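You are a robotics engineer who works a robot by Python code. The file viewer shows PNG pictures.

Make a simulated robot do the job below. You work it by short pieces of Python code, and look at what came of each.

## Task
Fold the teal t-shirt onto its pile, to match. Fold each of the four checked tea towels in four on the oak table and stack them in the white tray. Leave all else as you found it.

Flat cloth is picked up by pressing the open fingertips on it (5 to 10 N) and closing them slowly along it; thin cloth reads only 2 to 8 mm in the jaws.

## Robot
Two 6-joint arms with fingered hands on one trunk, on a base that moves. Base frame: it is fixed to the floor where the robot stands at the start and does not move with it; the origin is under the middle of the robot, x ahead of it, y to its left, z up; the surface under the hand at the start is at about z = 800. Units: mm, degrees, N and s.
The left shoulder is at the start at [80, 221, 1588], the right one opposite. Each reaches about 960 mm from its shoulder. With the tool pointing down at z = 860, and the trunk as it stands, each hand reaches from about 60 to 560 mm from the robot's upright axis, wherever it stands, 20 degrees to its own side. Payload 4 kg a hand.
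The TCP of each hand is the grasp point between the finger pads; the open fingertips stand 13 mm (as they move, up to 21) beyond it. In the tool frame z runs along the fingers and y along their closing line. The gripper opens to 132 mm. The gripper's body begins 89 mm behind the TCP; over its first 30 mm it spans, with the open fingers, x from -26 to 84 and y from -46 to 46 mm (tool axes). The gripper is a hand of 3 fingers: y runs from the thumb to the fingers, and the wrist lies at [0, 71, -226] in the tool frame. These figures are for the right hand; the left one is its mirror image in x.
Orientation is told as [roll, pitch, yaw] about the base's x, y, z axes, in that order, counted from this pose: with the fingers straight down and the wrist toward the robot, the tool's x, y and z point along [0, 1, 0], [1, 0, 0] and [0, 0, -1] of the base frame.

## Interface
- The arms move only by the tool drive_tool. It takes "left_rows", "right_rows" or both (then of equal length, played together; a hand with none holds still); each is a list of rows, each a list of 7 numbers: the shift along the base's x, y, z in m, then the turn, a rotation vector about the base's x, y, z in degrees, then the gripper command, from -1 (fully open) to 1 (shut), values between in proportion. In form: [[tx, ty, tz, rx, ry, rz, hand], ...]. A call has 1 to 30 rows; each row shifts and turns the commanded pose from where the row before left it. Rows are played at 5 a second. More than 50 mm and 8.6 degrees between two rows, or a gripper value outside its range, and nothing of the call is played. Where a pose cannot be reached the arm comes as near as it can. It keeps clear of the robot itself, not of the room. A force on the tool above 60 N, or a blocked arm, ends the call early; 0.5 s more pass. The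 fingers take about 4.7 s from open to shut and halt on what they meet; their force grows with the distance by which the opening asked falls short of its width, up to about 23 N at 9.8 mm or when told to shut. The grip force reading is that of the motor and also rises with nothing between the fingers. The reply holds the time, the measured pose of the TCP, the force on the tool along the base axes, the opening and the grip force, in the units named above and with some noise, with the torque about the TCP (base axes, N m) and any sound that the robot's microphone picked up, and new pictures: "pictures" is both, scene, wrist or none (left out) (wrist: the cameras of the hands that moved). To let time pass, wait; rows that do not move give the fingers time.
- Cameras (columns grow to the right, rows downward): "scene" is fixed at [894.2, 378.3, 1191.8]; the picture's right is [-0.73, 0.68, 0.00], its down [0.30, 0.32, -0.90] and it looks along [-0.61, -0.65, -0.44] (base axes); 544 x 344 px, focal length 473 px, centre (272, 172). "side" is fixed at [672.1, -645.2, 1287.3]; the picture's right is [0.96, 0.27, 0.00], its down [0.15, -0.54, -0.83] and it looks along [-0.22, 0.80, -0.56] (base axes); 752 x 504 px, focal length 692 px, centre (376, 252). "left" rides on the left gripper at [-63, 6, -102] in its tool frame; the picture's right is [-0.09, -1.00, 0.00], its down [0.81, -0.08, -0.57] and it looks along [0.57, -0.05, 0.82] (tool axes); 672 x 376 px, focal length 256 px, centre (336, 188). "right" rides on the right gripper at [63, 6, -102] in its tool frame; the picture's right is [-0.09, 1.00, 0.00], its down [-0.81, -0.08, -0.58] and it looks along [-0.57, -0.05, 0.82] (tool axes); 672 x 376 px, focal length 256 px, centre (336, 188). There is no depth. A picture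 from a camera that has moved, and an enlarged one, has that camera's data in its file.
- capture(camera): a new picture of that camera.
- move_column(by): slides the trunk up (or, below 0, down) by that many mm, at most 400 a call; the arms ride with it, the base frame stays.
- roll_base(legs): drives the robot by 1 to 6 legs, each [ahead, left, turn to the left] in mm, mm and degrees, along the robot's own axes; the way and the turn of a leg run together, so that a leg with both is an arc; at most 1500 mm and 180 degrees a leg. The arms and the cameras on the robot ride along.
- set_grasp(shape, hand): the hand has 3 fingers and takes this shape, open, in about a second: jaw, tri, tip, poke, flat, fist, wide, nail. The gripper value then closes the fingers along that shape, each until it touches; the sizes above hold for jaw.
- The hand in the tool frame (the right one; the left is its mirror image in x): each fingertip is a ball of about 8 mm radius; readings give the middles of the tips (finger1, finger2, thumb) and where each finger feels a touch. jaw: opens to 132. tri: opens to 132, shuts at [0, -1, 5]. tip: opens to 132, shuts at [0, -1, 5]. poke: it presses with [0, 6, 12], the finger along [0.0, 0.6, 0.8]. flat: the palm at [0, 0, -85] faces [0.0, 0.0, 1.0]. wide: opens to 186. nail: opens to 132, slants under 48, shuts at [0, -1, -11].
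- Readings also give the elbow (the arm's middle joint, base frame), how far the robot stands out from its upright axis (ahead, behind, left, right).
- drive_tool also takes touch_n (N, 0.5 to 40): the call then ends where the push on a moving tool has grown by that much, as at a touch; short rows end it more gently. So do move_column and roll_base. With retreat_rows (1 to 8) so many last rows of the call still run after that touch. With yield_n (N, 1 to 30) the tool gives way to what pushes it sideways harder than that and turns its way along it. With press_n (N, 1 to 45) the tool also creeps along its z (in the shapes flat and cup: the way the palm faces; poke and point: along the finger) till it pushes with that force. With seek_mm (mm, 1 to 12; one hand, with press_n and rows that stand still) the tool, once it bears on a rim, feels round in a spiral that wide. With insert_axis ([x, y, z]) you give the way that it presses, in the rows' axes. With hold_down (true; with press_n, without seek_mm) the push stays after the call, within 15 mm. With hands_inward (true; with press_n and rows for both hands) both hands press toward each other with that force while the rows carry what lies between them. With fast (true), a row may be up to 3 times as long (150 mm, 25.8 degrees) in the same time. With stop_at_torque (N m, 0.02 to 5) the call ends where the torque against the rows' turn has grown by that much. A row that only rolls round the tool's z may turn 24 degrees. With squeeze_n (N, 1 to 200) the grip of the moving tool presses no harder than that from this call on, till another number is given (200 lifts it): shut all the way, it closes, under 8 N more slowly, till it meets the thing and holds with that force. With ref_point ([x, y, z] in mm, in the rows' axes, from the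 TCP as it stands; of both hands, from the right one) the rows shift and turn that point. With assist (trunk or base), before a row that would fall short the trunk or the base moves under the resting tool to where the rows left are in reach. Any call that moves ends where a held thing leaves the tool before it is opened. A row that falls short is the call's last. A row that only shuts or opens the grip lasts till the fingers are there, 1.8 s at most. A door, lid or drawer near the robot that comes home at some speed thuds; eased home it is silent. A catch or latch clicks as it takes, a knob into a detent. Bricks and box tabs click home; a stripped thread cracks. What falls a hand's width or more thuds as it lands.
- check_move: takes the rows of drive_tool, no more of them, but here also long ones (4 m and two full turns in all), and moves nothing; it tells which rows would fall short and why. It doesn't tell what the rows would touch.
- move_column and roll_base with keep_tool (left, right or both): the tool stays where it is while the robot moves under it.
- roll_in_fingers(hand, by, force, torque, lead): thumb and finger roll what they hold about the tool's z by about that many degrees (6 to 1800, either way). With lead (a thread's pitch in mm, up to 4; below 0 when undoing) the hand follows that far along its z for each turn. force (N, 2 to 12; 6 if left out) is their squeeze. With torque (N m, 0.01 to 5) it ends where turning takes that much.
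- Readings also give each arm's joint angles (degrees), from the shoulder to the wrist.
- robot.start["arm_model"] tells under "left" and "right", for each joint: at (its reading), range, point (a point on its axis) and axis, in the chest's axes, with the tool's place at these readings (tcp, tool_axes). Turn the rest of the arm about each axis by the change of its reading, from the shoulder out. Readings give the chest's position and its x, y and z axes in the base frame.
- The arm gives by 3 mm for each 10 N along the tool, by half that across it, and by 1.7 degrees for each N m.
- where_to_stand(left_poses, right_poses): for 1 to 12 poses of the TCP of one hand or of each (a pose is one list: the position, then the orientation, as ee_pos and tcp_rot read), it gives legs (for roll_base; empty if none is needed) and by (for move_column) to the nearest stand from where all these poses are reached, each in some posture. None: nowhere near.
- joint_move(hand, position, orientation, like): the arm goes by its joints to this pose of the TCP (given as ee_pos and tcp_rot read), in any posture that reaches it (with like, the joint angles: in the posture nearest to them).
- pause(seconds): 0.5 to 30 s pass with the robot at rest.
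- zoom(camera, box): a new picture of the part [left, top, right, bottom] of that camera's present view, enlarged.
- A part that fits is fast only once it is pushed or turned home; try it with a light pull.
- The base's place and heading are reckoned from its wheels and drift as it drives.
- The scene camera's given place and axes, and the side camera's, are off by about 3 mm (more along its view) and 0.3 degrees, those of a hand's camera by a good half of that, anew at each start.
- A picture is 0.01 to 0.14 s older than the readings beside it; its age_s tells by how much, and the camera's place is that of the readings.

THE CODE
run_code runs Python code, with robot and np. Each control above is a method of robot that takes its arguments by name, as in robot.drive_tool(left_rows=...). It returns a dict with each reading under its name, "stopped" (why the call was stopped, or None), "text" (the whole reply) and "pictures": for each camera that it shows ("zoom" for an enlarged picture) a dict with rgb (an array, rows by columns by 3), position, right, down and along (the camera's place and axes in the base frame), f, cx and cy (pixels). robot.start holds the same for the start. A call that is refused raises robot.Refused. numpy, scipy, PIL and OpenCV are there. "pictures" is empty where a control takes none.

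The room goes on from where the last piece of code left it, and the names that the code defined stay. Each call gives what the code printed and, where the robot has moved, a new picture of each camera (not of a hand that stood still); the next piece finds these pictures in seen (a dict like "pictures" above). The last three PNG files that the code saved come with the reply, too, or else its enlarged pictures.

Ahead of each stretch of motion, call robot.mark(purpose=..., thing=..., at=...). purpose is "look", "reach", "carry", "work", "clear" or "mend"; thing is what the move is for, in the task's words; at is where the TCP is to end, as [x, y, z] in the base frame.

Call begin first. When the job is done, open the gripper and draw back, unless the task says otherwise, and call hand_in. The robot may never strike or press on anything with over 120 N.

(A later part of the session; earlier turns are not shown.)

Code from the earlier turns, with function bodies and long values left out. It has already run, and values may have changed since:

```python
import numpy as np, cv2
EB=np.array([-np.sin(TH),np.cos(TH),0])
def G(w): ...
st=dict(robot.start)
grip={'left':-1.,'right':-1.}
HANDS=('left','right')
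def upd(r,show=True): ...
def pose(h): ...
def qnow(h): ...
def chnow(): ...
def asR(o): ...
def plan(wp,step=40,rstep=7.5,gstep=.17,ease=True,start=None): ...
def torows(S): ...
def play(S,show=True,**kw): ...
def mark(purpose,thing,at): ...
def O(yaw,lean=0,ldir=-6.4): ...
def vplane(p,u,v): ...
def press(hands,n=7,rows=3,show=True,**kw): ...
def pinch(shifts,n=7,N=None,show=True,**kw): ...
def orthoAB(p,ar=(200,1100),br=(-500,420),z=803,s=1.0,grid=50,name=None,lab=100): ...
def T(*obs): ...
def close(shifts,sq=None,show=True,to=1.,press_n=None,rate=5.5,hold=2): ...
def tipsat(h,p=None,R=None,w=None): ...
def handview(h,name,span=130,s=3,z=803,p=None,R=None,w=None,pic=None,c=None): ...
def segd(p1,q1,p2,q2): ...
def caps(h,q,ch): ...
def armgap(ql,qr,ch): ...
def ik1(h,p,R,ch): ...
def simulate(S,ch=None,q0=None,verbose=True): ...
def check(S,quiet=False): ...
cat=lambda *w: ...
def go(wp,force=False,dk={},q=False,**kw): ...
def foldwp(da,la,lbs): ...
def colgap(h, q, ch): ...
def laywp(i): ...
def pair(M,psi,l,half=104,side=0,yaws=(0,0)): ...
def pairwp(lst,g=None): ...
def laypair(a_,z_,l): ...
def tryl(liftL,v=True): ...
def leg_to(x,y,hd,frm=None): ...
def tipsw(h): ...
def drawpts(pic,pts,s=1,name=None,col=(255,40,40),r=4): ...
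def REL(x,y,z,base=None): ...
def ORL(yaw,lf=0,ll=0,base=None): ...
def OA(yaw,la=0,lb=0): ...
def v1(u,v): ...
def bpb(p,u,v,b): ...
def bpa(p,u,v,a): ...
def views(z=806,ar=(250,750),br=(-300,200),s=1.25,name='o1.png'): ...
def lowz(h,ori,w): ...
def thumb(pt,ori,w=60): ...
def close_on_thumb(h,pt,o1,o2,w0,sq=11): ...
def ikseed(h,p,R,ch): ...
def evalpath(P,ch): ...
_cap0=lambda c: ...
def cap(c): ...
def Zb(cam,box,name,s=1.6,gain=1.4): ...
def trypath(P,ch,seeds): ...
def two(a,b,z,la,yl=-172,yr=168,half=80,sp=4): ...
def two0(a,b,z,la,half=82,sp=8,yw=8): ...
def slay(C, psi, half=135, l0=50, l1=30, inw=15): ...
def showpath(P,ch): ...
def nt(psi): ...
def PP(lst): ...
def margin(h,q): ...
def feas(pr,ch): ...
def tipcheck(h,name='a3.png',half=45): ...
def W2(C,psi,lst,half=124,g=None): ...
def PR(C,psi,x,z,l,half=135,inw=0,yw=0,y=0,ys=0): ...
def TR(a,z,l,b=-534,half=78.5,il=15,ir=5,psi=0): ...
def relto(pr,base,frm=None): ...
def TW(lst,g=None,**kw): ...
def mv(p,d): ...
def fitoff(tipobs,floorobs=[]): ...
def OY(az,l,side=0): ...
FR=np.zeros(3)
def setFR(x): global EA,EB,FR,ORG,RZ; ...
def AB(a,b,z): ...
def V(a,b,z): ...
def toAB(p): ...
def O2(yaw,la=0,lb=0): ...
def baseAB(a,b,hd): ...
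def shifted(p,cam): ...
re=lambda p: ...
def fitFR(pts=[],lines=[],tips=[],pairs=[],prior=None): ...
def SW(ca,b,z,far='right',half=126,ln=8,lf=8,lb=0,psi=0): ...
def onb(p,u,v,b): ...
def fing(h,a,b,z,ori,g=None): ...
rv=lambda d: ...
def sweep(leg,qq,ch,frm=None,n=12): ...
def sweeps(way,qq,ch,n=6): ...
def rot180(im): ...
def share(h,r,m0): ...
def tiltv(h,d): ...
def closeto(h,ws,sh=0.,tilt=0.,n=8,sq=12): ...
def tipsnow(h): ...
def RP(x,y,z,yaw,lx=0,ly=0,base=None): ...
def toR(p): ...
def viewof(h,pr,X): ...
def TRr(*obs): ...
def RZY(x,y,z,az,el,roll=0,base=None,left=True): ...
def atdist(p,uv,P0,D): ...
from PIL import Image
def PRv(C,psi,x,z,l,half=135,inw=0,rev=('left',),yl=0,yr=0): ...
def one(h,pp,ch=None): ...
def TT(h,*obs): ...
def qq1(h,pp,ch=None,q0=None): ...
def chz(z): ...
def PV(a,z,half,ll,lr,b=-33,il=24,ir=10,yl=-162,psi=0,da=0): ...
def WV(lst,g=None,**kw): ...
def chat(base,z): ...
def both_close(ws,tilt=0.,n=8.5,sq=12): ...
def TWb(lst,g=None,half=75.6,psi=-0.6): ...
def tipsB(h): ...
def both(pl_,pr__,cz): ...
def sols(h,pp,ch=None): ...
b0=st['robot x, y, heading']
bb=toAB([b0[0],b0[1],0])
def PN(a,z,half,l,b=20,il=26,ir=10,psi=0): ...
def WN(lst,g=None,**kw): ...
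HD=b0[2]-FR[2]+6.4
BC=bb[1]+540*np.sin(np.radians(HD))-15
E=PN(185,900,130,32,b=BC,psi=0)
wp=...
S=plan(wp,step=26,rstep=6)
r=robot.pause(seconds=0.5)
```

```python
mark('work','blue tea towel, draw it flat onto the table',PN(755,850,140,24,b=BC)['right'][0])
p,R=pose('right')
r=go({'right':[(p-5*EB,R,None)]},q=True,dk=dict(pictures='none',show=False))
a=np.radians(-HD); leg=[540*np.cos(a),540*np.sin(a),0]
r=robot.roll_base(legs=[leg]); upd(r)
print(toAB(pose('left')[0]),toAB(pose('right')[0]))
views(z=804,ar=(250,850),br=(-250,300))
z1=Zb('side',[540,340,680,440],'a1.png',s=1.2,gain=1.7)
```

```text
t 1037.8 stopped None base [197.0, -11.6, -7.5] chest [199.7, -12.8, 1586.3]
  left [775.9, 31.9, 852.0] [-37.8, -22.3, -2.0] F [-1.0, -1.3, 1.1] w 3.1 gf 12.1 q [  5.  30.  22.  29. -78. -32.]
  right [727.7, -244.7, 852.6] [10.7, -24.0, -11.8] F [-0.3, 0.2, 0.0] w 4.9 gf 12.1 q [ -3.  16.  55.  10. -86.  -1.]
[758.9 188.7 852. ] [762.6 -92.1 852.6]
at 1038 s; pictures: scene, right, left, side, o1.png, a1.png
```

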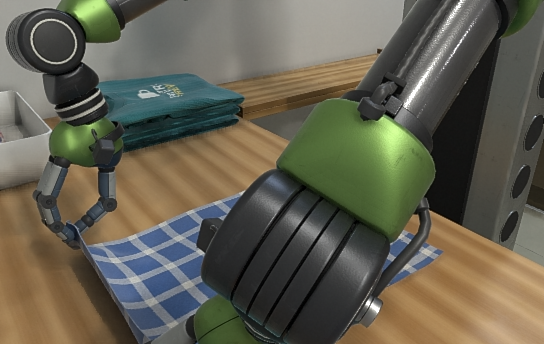

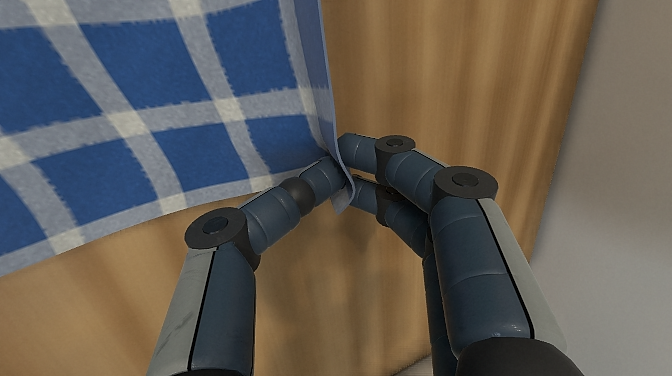

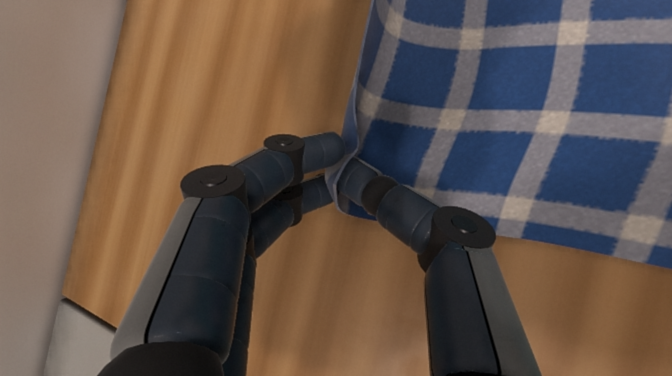

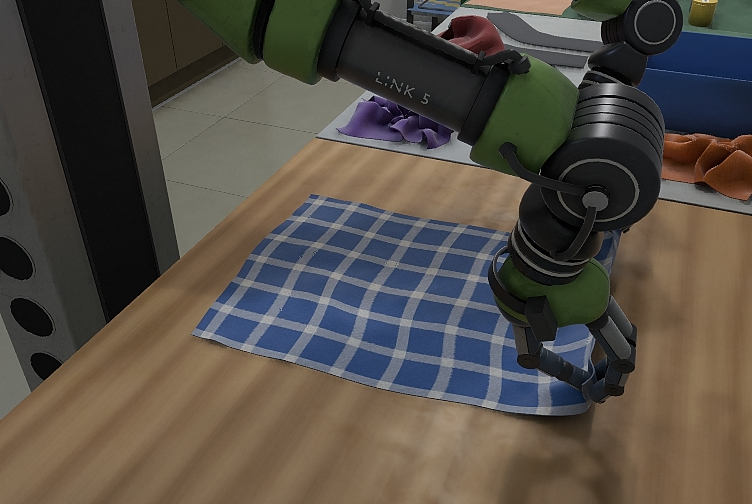

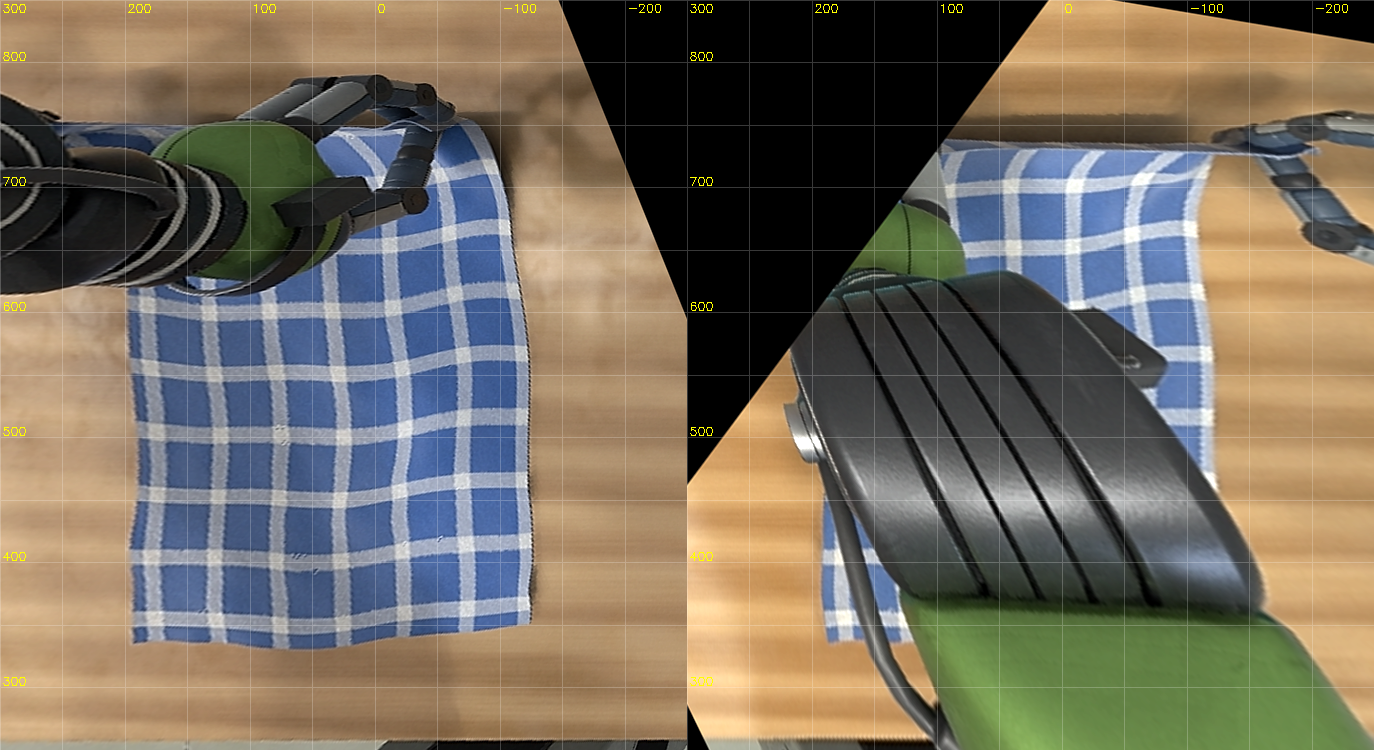

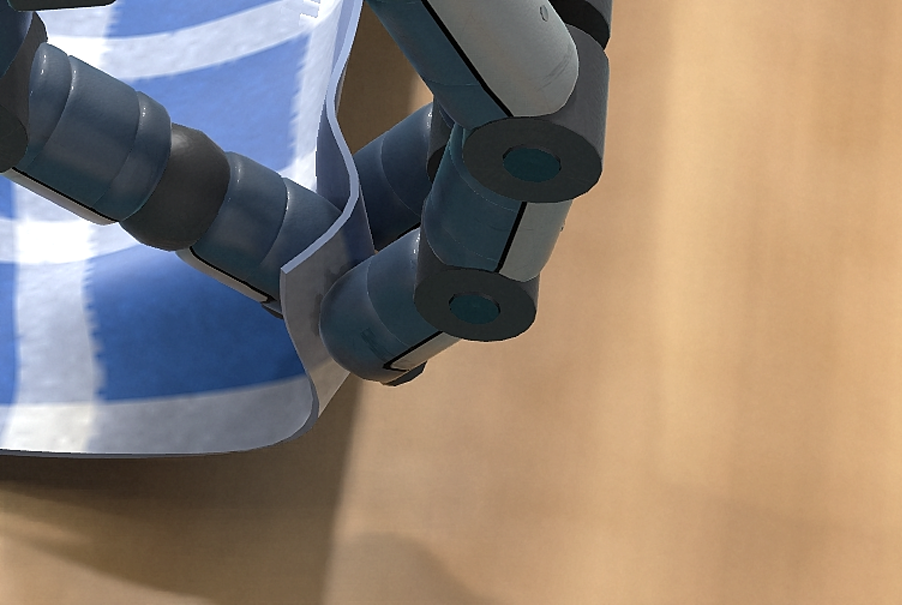

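```python
z2=Zb('scene',[35,200,115,255],'a2.png',s=1.4,gain=1.4)
tp=tipsB('right')
fitFR(tips=[(z1,tp[0],(398,197)),(z1,tp[1],(378,320))],prior=30)
print(toAB(pose('left')[0]),toAB(pose('right')[0]))
Image.fromarray(np.hstack([orthoAB(cap(c),z=804,ar=(480,820),br=(-170,250),s=1.15,lab=50) for c in ('side','left','right')])).save('o1.png')
tipcheck('right')
```

```text
FR [  7.1 -18.2  -4.2] res [-0.9 -0.8  0.9  0.8]
[746.3 191.3 852. ] [750.  -89.5 852.6]
at 1038 s; pictures: a2.png, o1.png, a3.png
```

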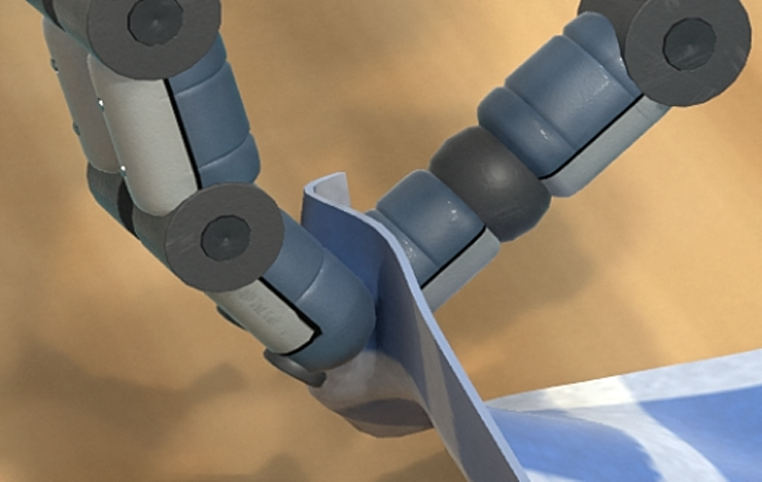

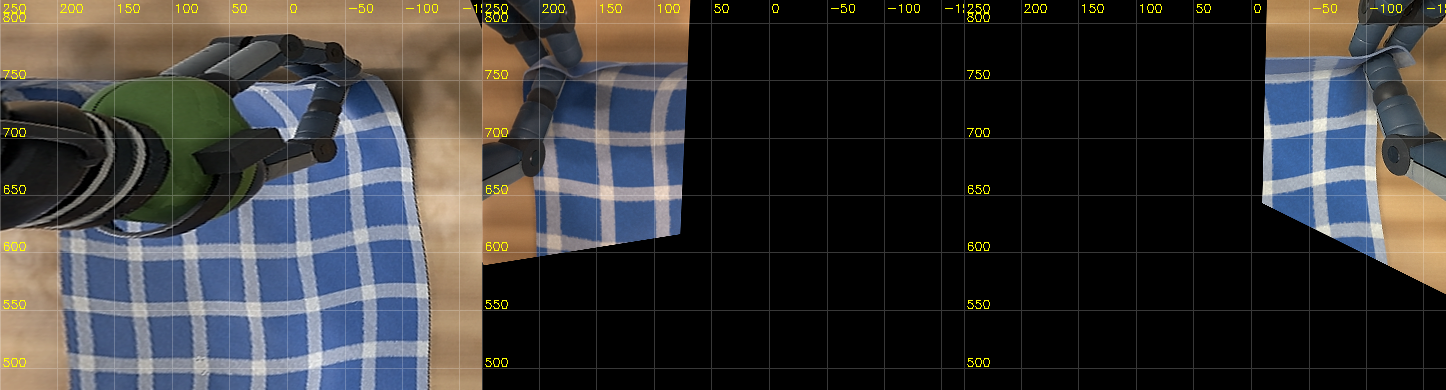

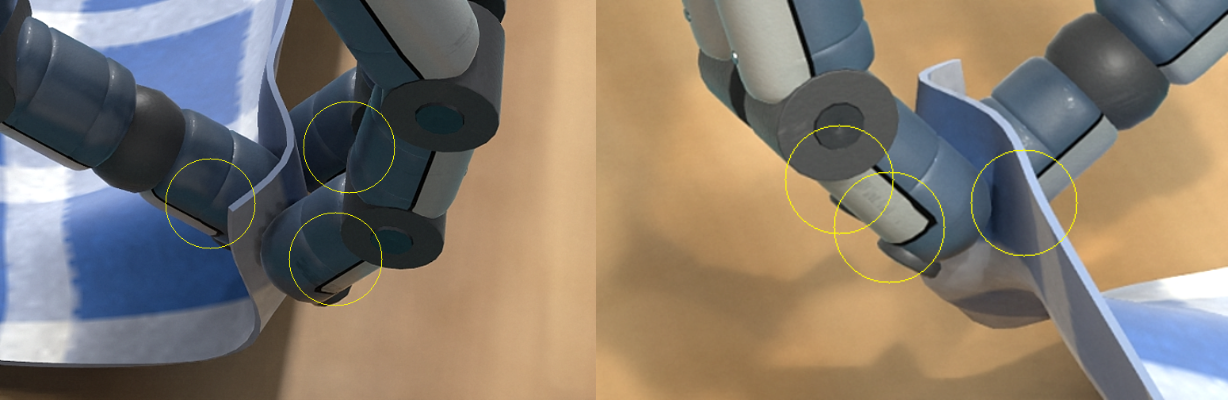

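```python
b0=st['robot x, y, heading']; bb=toAB([b0[0],b0[1],0]); HD=b0[2]-FR[2]+6.4; print(bb,HD)
mark('work','blue tea towel, first fold',AB(387,-105,829))
r=go(WN([(730,884,140,27),(695,905,140,32)],b=48,psi=2.5,il=34),step=25,rstep=5,q=True,dk=dict(pictures='none',show=False))
r=robot.roll_base(legs=[leg_to(*baseAB(bb[0]-135,bb[1]-6,-6.4+1.5))]); upd(r,False)
print(toAB(pose('left')[0]),toAB(pose('right')[0]))
r=go(WN([(500,900,140,35),(455,885,140,35),(424,858,140,35)],b=39,psi=4.0,il=32),step=20,rstep=5)
views(z=810,ar=(280,680),br=(-200,260),s=1.4)
tipcheck('right')
```

```text
[185.4  41.6   0. ] 3.1465149813677797
[562.6 167.3 904.6] [ 567.2 -112.5  904.2]
left n 10 maxerr 0.2@1 qmin [  5. -19.  73.  28. -90. -26.] qmax [  9.   3.  89.  29. -79. -19.] dq 4 elbow z 1209
right n 10 maxerr 0.1@10 qmin [ -8. -19.  83.   9. -90.  -1.] qmax [ -3.  -0.  94.  10. -77.  -0.] dq 3 elbow z 1210
  arm gap 181@6
t 1044.5 stopped None base [62.3, 3.7, -9.4] chest [67.8, 6.1, 1586.3]
  left [445.6, 80.7, 859.2] [-36.5, -33.1, 4.6] F [-0.7, -1.1, 1.8] w 3.1 gf 12.2 q [ 10. -19.  86.  29. -79. -26.]
  right [413.3, -197.1, 858.5] [11.5, -34.8, -10.3] F [0.1, 0.6, 0.5] w 4.9 gf 11.7 q [ -8. -19.  92.  10. -77.  -0.]
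    left joints allow a turn about the tool's z of [130.0, -180.0]
    right joints allow a turn about the tool's z of [160.0, -170.0]
at 1045 s; pictures: scene, right, left, side, o1.png, a3.png
```

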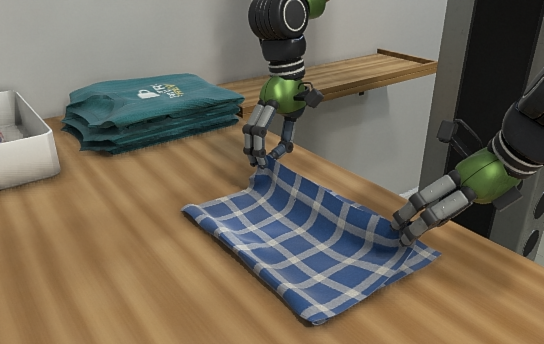

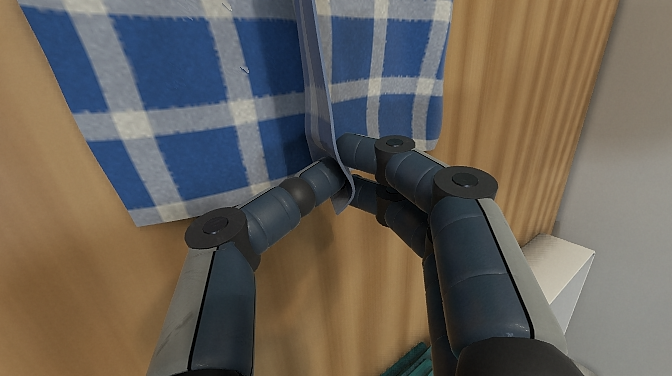

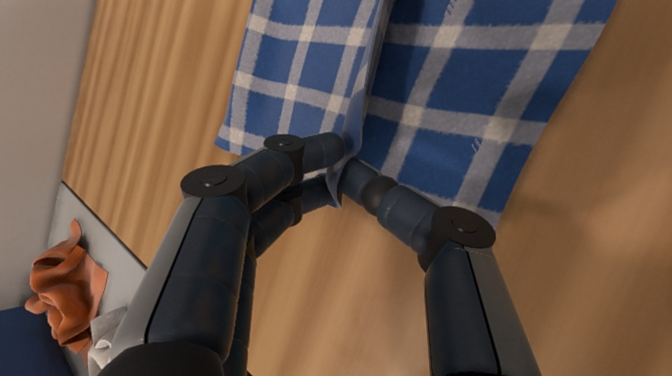

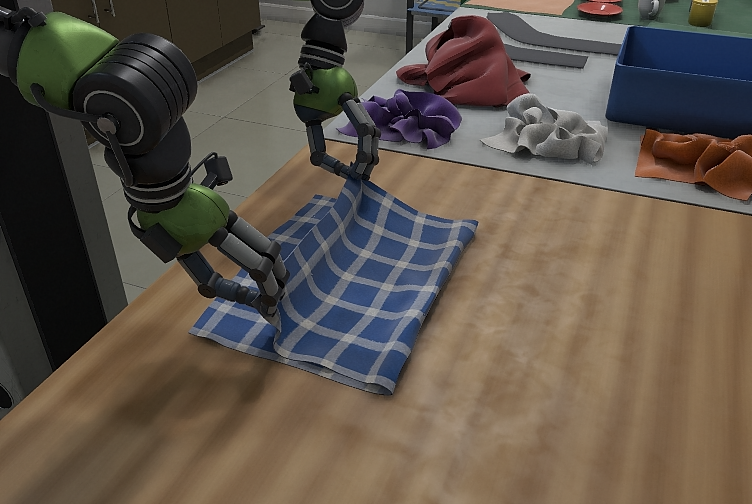

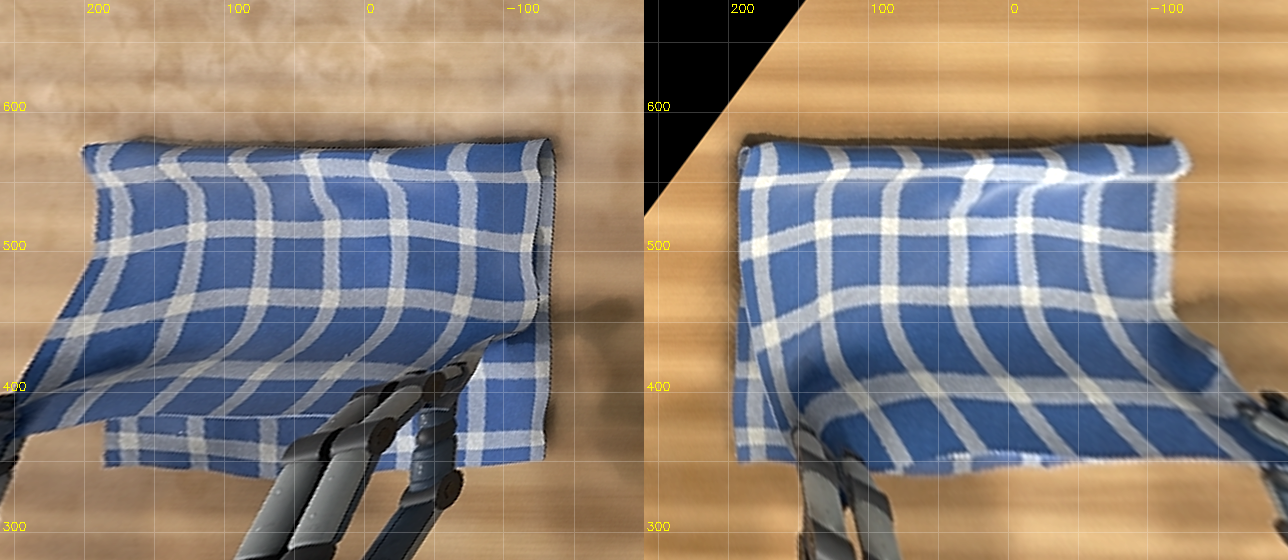

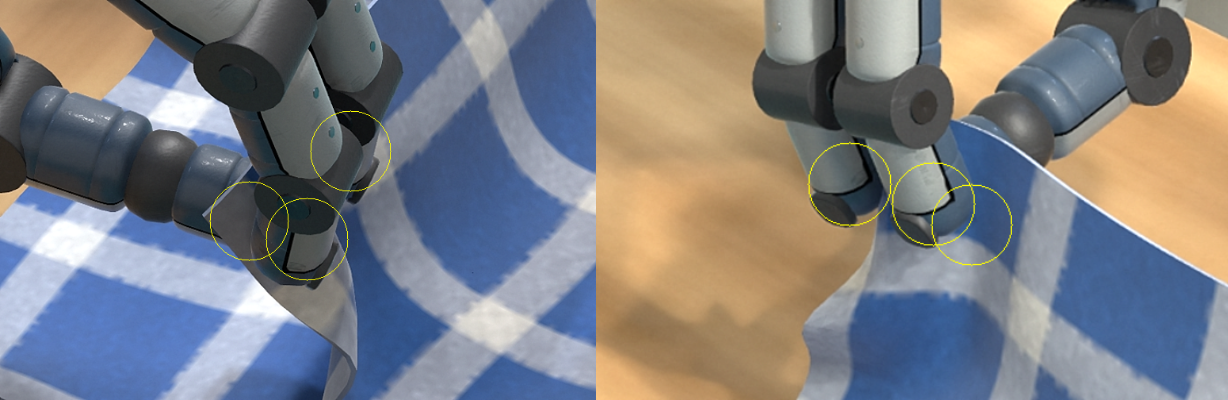

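```python
wp=WN([(398,840,141.5,35),(379,830,142,35)],b=36,psi=3.0,il=30)
wp['left'][-1]=(wp['left'][-1][0]+[0,0,3],)+wp['left'][-1][1:]
r=go(wp,step=12,rstep=5,q=True)
views(z=810,ar=(280,680),br=(-200,260),s=1.4)
```

```text
t 1049.5 stopped None base [62.3, 3.7, -9.4] chest [67.0, 6.1, 1586.3]
  left [404.9, 88.1, 832.9] [-34.1, -32.9, 2.7] F [-0.7, -2.5, 1.7] w 3.1 gf 11.6 q [ 10. -22.  84.  27. -75. -29.]
  right [367.6, -193.6, 830.5] [11.5, -34.8, -11.2] F [0.2, 2.5, 0.8] w 4.7 gf 12.3 q [-10. -23.  89.  10. -70.   0.]
    left joints allow a turn about the tool's z of [150.0, -180.0]
    right joints allow a turn about the tool's z of [150.0, -180.0]
at 1050 s; pictures: scene, right, left, side, o1.png
```

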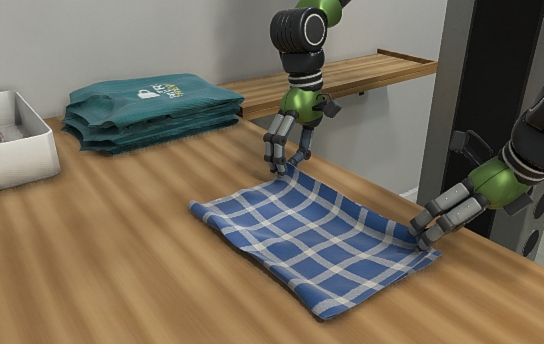

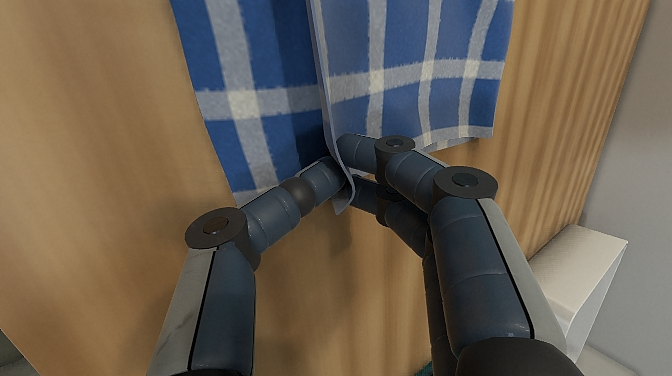

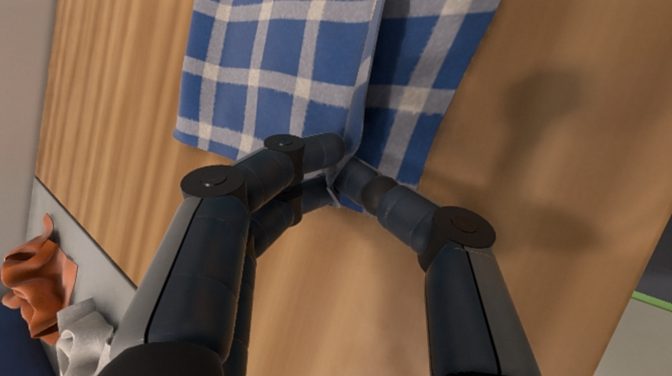

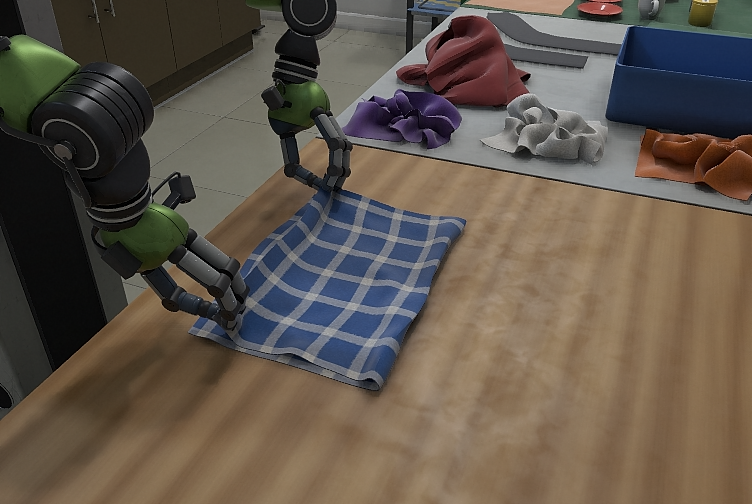

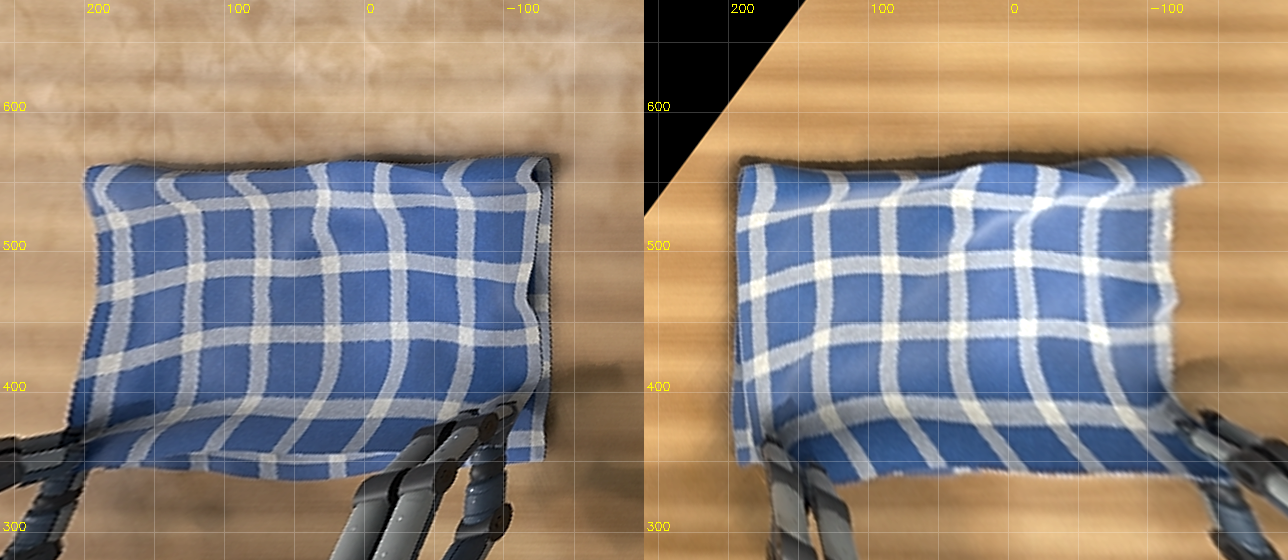

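```python
def lz(wp,dz):
    wp['left']=[(x[0]+[0,0,dz],)+x[1:] for x in wp['left']]; return wp
r=go(lz(WN([(373,829,141.5,35)],b=36,psi=1.6,il=30),3),step=12,q=True,dk=dict(pictures='none',show=False))
mark('clear','blue tea towel',AB(325,-108,890))
wp=lz(WN([(372,832,141,35),(357,834,141,35),(332,836,141,35),(320,850,141,35),(325,890,141,30)],g=G(22),b=36,psi=1.6,il=30),3)
r=go(wp,step=16,rstep=5,gstep=.09)
views(z=808,ar=(280,680),br=(-200,260),s=1.4)
```

```text
left n 11 maxerr 0.0@0 qmin [  9. -31.  83.  24. -88. -33.] qmax [ 14. -22. 101.  27. -74. -27.] dq 5 elbow z 1224
right n 11 maxerr 0.1@1 qmin [-16. -33.  89.  11. -82.   3.] qmax [-11. -24. 106.  11. -67.   8.] dq 5 elbow z 1229
  arm gap 179@5
t 1054.7 stopped None base [62.3, 3.7, -9.4] chest [66.6, 6.1, 1586.3]
  left [356.3, 96.2, 893.1] [-33.2, -28.6, -0.3] F [-0.6, -0.6, 0.5] w 20.3 gf 0.2 q [ 13. -31. 101.  24. -88. -28.]
  right [311.8, -182.5, 889.6] [10.8, -30.1, -12.2] F [-0.8, 0.2, -0.3] w 22.1 gf 0.1 q [-14. -33. 106.  11. -81.   8.]
    left joints allow a turn about the tool's z of [150.0, -10.0]
    right joints allow a turn about the tool's z of [60.0, -190.0]
at 1055 s; pictures: scene, right, left, side, o1.png
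```

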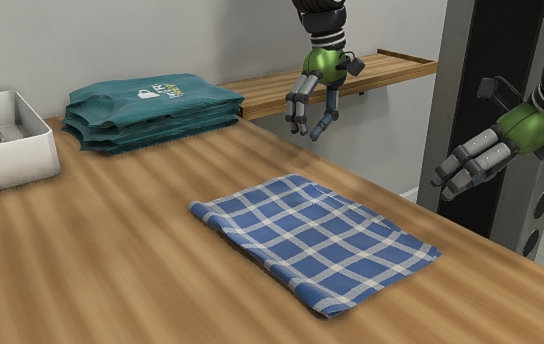

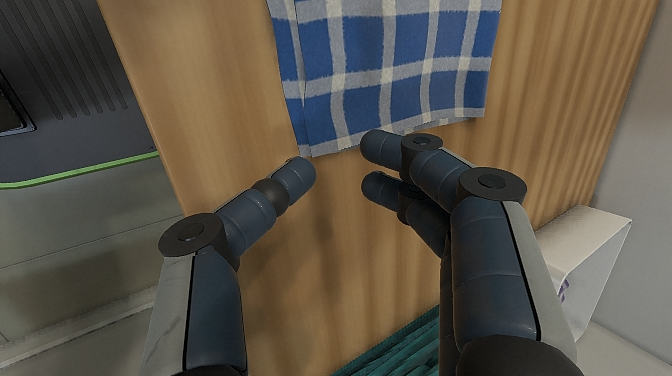

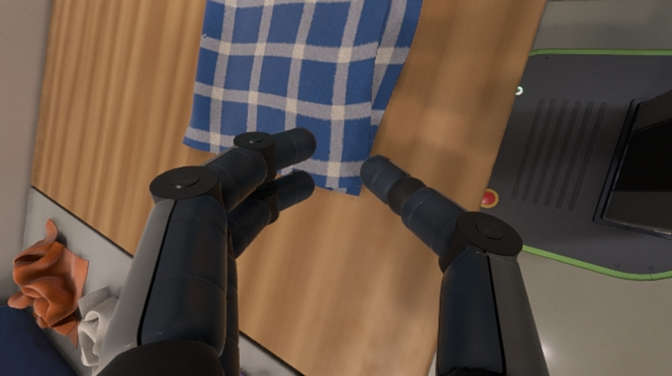

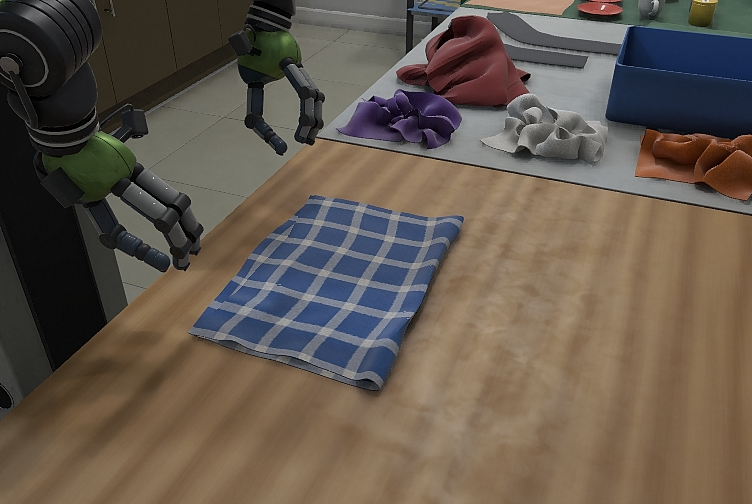

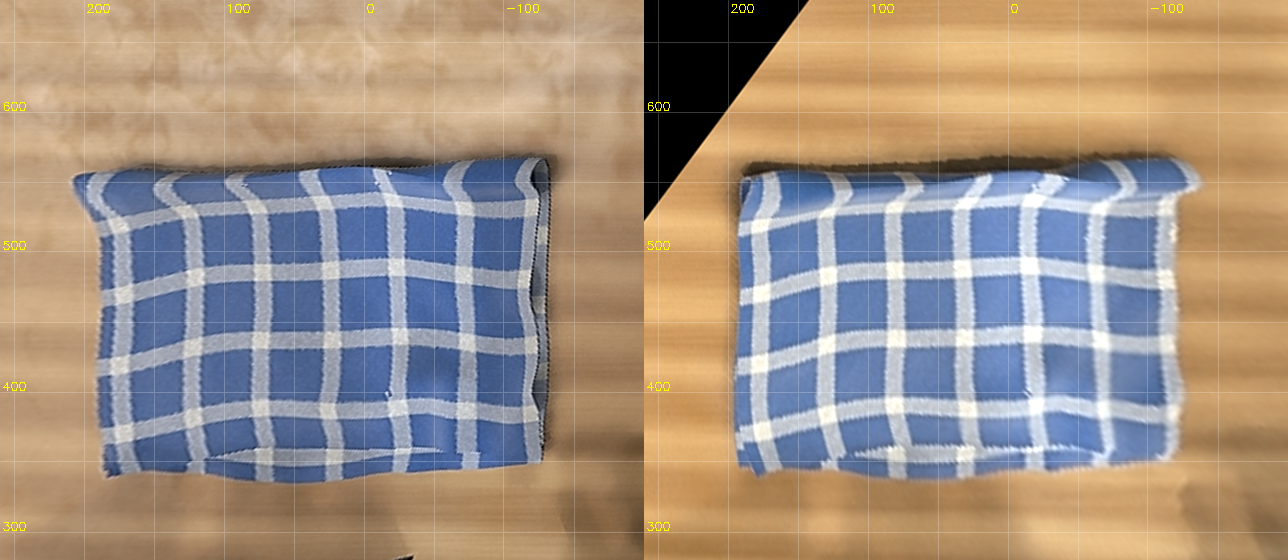

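```python
b0=st['robot x, y, heading']; bb=toAB([b0[0],b0[1],0]); HD=b0[2]-FR[2]+6.4; print(bb,HD)
C=np.array([453,32.])
mark('reach','blue tea towel, turn it on the table',AB(*C,816))
upd(robot.move_column(by=-25),False)
wp={'left':[(AB(405,120,885),OA(45,16,-14),G(80)),(AB(*C,858),OY(92,0.3),G(128)),(AB(*C,819),OY(92,0.3),G(128))],
    'right':[(AB(385,-170,890),OA(0,24,10),G(42)),(AB(425,-205,895),OA(0,17,10),G(60)),(None,None,None)]}
r=go(wp,step=28,rstep=7,dk=dict(pictures='none'))
if r:
    m0=np.array(r['left_moment'])
    r=press(['left'],n=4.5,rows=7,pictures='none')
    print(share('left',r,m0),r['left_moment'],m0)
```

```text
[50.2 31.7  0. ] 1.2465149813677794
left n 17 maxerr 0.0@0 qmin [-27. -31.  70.  24. -93. -27.] qmax [ 12.   1. 101.  43. -58. 104.] dq 11 elbow z 1185
right n 17 maxerr 0.2@13 qmin [ -13.  -33.   98.    4. -111.  -15.] qmax [ 13. -12. 107.  11. -81.   8.] dq 5 elbow z 1187
  arm gap 128@15
t 1060.3 stopped None base [62.3, 3.7, -9.4] chest [68.8, 5.3, 1561.6]
  left [458.8, -70.7, 818.8] [0.0, -0.4, 81.2] F [-0.5, -0.5, 0.3] w 128.7 gf 0.1 q [-27.   1.  71.  41. -58. 100.]
  right [387.3, -298.3, 894.8] [10.5, -16.7, -12.1] F [-0.3, 0.2, 0.0] w 59.6 gf 0.1 q [  13.  -13.   99.    4. -111.  -15.]
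    left joints allow a turn about the tool's z of [300.0, -50.0]
    right joints allow a turn about the tool's z of [140.0, -150.0]
t 1062.0 stopped None base [62.3, 3.7, -9.4] chest [68.4, 5.4, 1561.7]
  left [458.4, -70.4, 814.7] [-0.1, -0.2, 81.2] F [0.0, 1.1, 4.2] w 128.9 gf 0.1 q [-27.   1.  70.  42. -58.  99.]
  right [387.0, -298.2, 894.9] [10.5, -16.7, -12.1] F [-0.4, 0.4, 0.4] w 59.6 gf 0.1 q [  13.  -13.   99.    4. -111.  -15.]
    left_mean force [-0.48, 0.01, 1.7]
    right_mean force [-0.46, 0.26, 0.3]
    left joints allow a turn about the tool's z of [300.0, -50.0]
-0.62 [-0.07, -0.04, 0.05] [ 0.1 -0.1  0.1]
at 1062 s; pictures: scene, right, left, side
```

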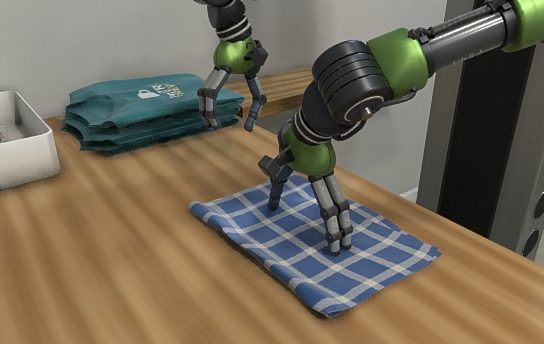

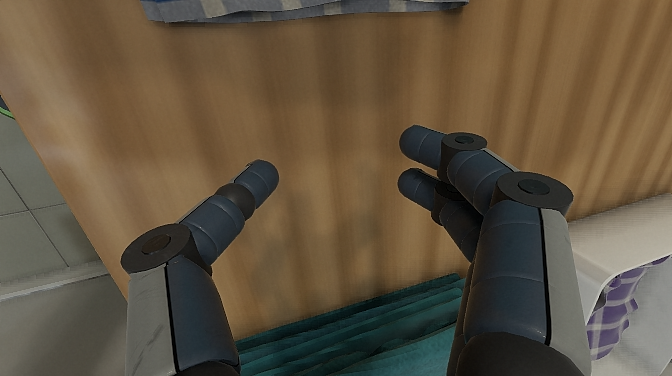

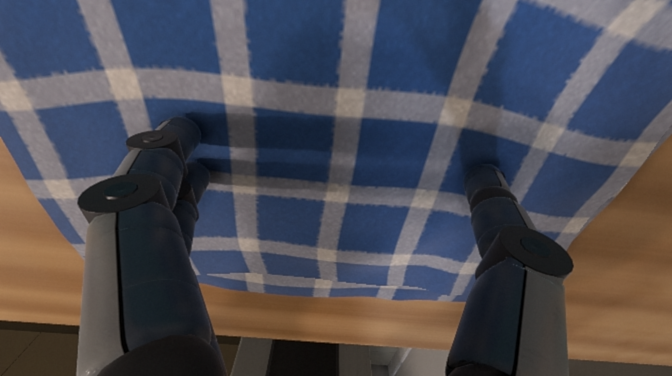

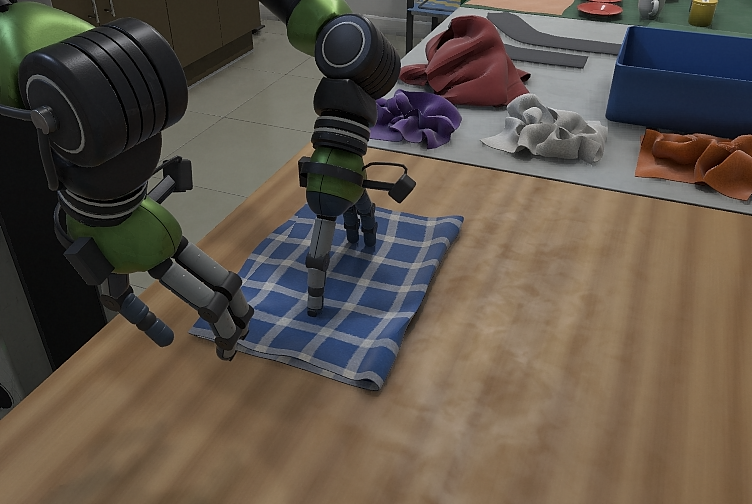

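```python
mark('work','blue tea towel, turn it on the table',AB(*C,815))
g=grip['left']
rows=[[0,0,0]+tiltv('left',0.25)+[g]]+[[0,0,0,0,0,-3,g]]+[[0,0,0,0,0,-5.4,g]]*16+[[0,0,0,0,0,-3,g]]
r=robot.drive_tool(left_rows=rows,press_n=4.8,pictures='none'); upd(r)
views(z=808,ar=(250,680),br=(-200,260),s=1.4)
```

```text
t 1066.4 stopped None base [62.3, 3.7, -9.4] chest [68.7, 5.0, 1561.7]
  left [458.7, -70.3, 814.5] [0.0, 0.1, -11.1] F [-0.5, 0.7, 5.4] w 128.0 gf 0.1 q [ -31.   19.   45.   19. -100.   27.]
  right [387.0, -298.4, 894.9] [10.5, -16.7, -12.1] F [-0.3, 0.3, 0.4] w 59.6 gf 0.0 q [  13.  -13.   99.    4. -111.  -15.]
    left joints allow a turn about the tool's z of [210.0, -140.0]
at 1066 s; pictures: scene, left, side, o1.png
```

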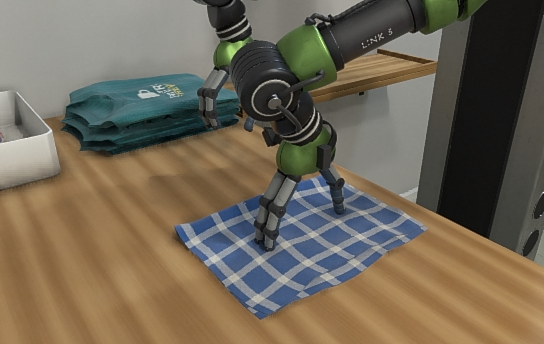

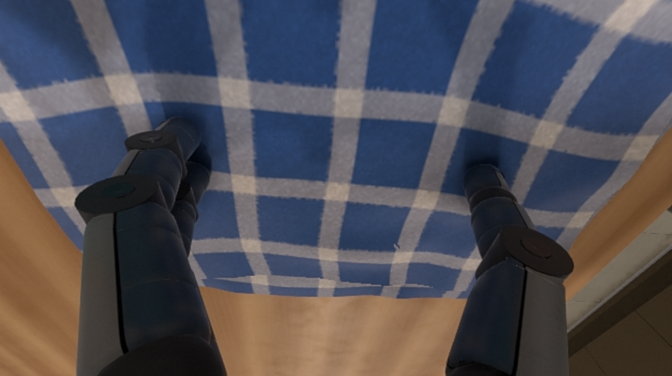

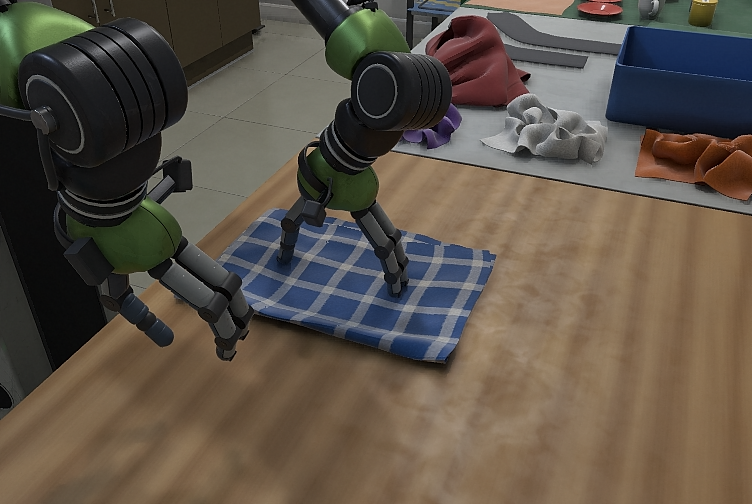

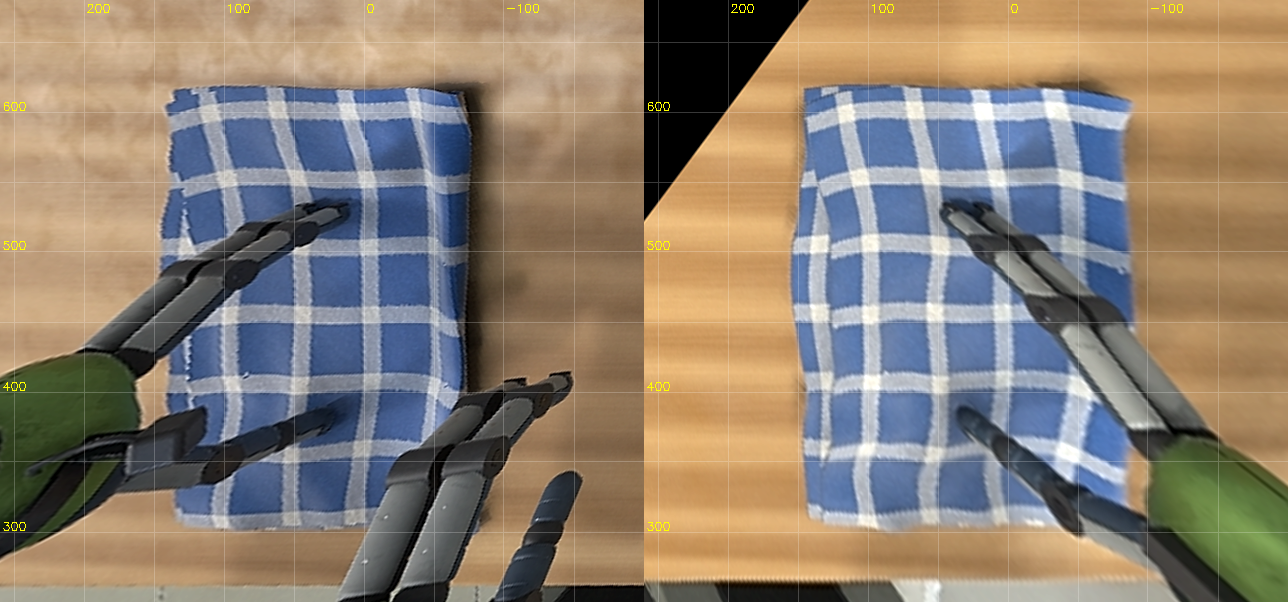

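```python
print(toAB(pose('left')[0]))
pl=cap('left'); ps=cap('side')
fitFR(tips=[(ps,tipsB('left')[2],(285,257))],pairs=[(ps,(337,279),pl,(349,100),808)],prior=30) if False else None
Image.fromarray(np.hstack([orthoAB(pl,z=807,ar=(290,630),br=(-110,180),s=2,lab=50),orthoAB(ps,z=807,ar=(290,630),br=(-110,180),s=2,lab=50)])).save('o1.png')
```

```text
[453.4  32.2 814.5]
at 1066 s; pictures: o1.png
```

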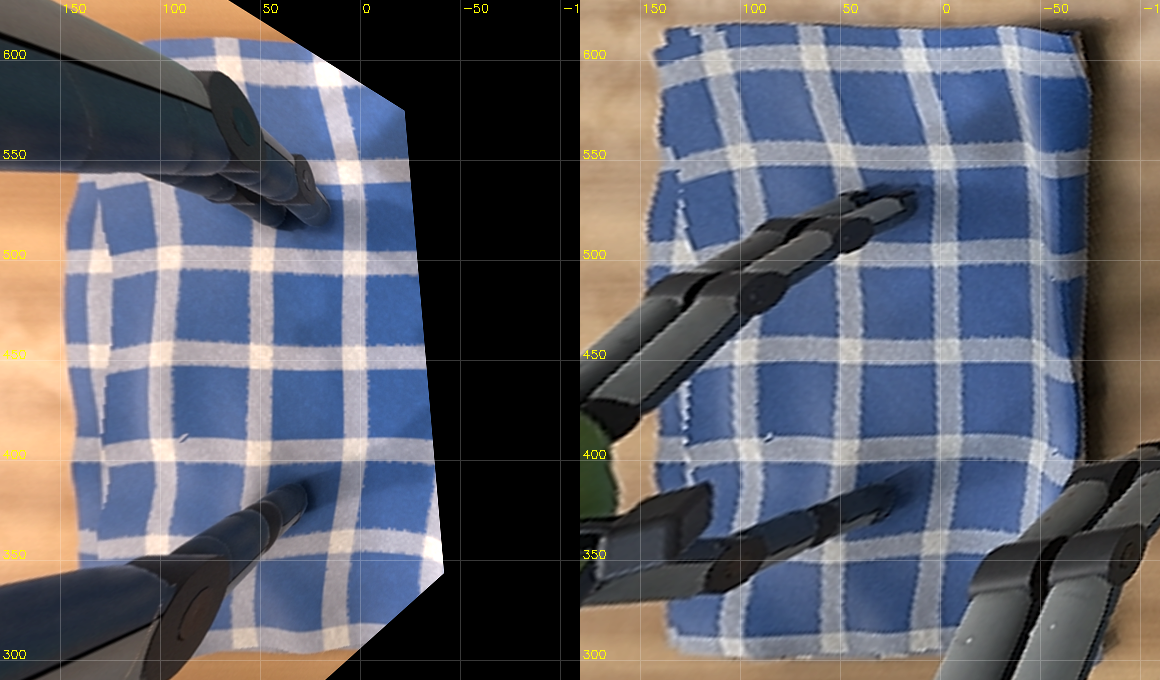

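```python
C=np.array([456,27.]); psi=-0.5
P1=PR(C,psi,0,838,1.9,half=76.5,inw=10); P2=PR(C,psi,0,820,1.9,half=76.5,inw=10)
mark('reach','blue tea towel, middle line',P2['right'][0])
wp={'left':[(AB(454,38,842),None,G(122)),(AB(456,78,850),P1['left'][1],G(85)),P1['left']+(G(60),),P2['left']+(G(60),)],
    'right':[(AB(428,-192,892),None,None),(AB(442,-118,870),OA(0,8,10),None),P1['right']+(G(60),),P2['right']+(G(60),)]}
r=go(wp,step=24,rstep=5,gstep=.14,dk=dict(pictures='none'))
if r:
    M0={h:np.array(r[h+'_moment']) for h in HANDS}
    mark('work','blue tea towel, second fold',P2['right'][0]-[0,0,5])
    r=press(['left','right'],n=8.5,rows=7,pictures='none')
    for h in HANDS: print(h,share(h,r,M0[h]),r[h+'_moment'],M0[h],r.get(h+'_touch'))
```

```text
left n 11 maxerr 0.2@8 qmin [ -31.    8.   44.   18. -109.   11.] qmax [ -18.   20.   67.   20. -100.   28.] dq 6 elbow z 1196
right n 11 maxerr 0.1@1 qmin [ -13.  -12.   64.    4. -113.  -15.] qmax [  13.    7.   98.   17. -106.   11.] dq 6 elbow z 1185
  arm gap 11@11
t 1069.1 stopped None base [62.3, 3.7, -9.4] chest [69.7, 5.6, 1561.6]
  left [474.7, -0.1, 819.2] [-9.9, -1.9, -10.9] F [-0.7, -0.6, 1.5] w 58.9 gf 0.1 q [ -18.    9.   61.   18. -105.   12.]
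  right [445.0, -150.7, 820.1] [9.8, -2.1, -11.3] F [0.2, -0.4, 0.7] w 59.6 gf 0.1 q [ -13.    6.   65.   17. -106.   11.]
    left joints allow a turn about the tool's z of [180.0, -150.0]
    right joints allow a turn about the tool's z of [150.0, -180.0]
t 1071.2 stopped None base [62.3, 3.7, -9.4] chest [67.6, 6.2, 1561.8]
  left [474.5, -1.4, 816.5] [-9.8, -2.0, -10.9] F [-0.5, 2.1, 10.7] w 59.8 gf 0.0 q [ -18.   10.   60.   18. -104.   12.]
  right [445.0, -149.7, 817.1] [9.7, -2.0, -11.3] F [-0.7, -2.3, 9.7] w 59.2 gf 0.0 q [ -13.    7.   64.   17. -105.   11.]
    left_mean force [-0.54, 0.65, 6.1]
    right_mean force [-0.3, -1.38, 6.37]
    right_touch [None, None, [-5.3, -43.5, 13.9]]
    left joints allow a turn about the tool's z of [180.0, -150.0]
    right joints allow a turn about the tool's z of [150.0, -180.0]
left -0.12 [0.18, -0.1, 0.04] [ 0.1 -0.1  0. ] None
right -0.63 [0.07, 0.28, 0.08] [0.1 0.  0. ] [None, None, [-5.3, -43.5, 13.9]]
at 1071 s; pictures: scene, right, left, side
```

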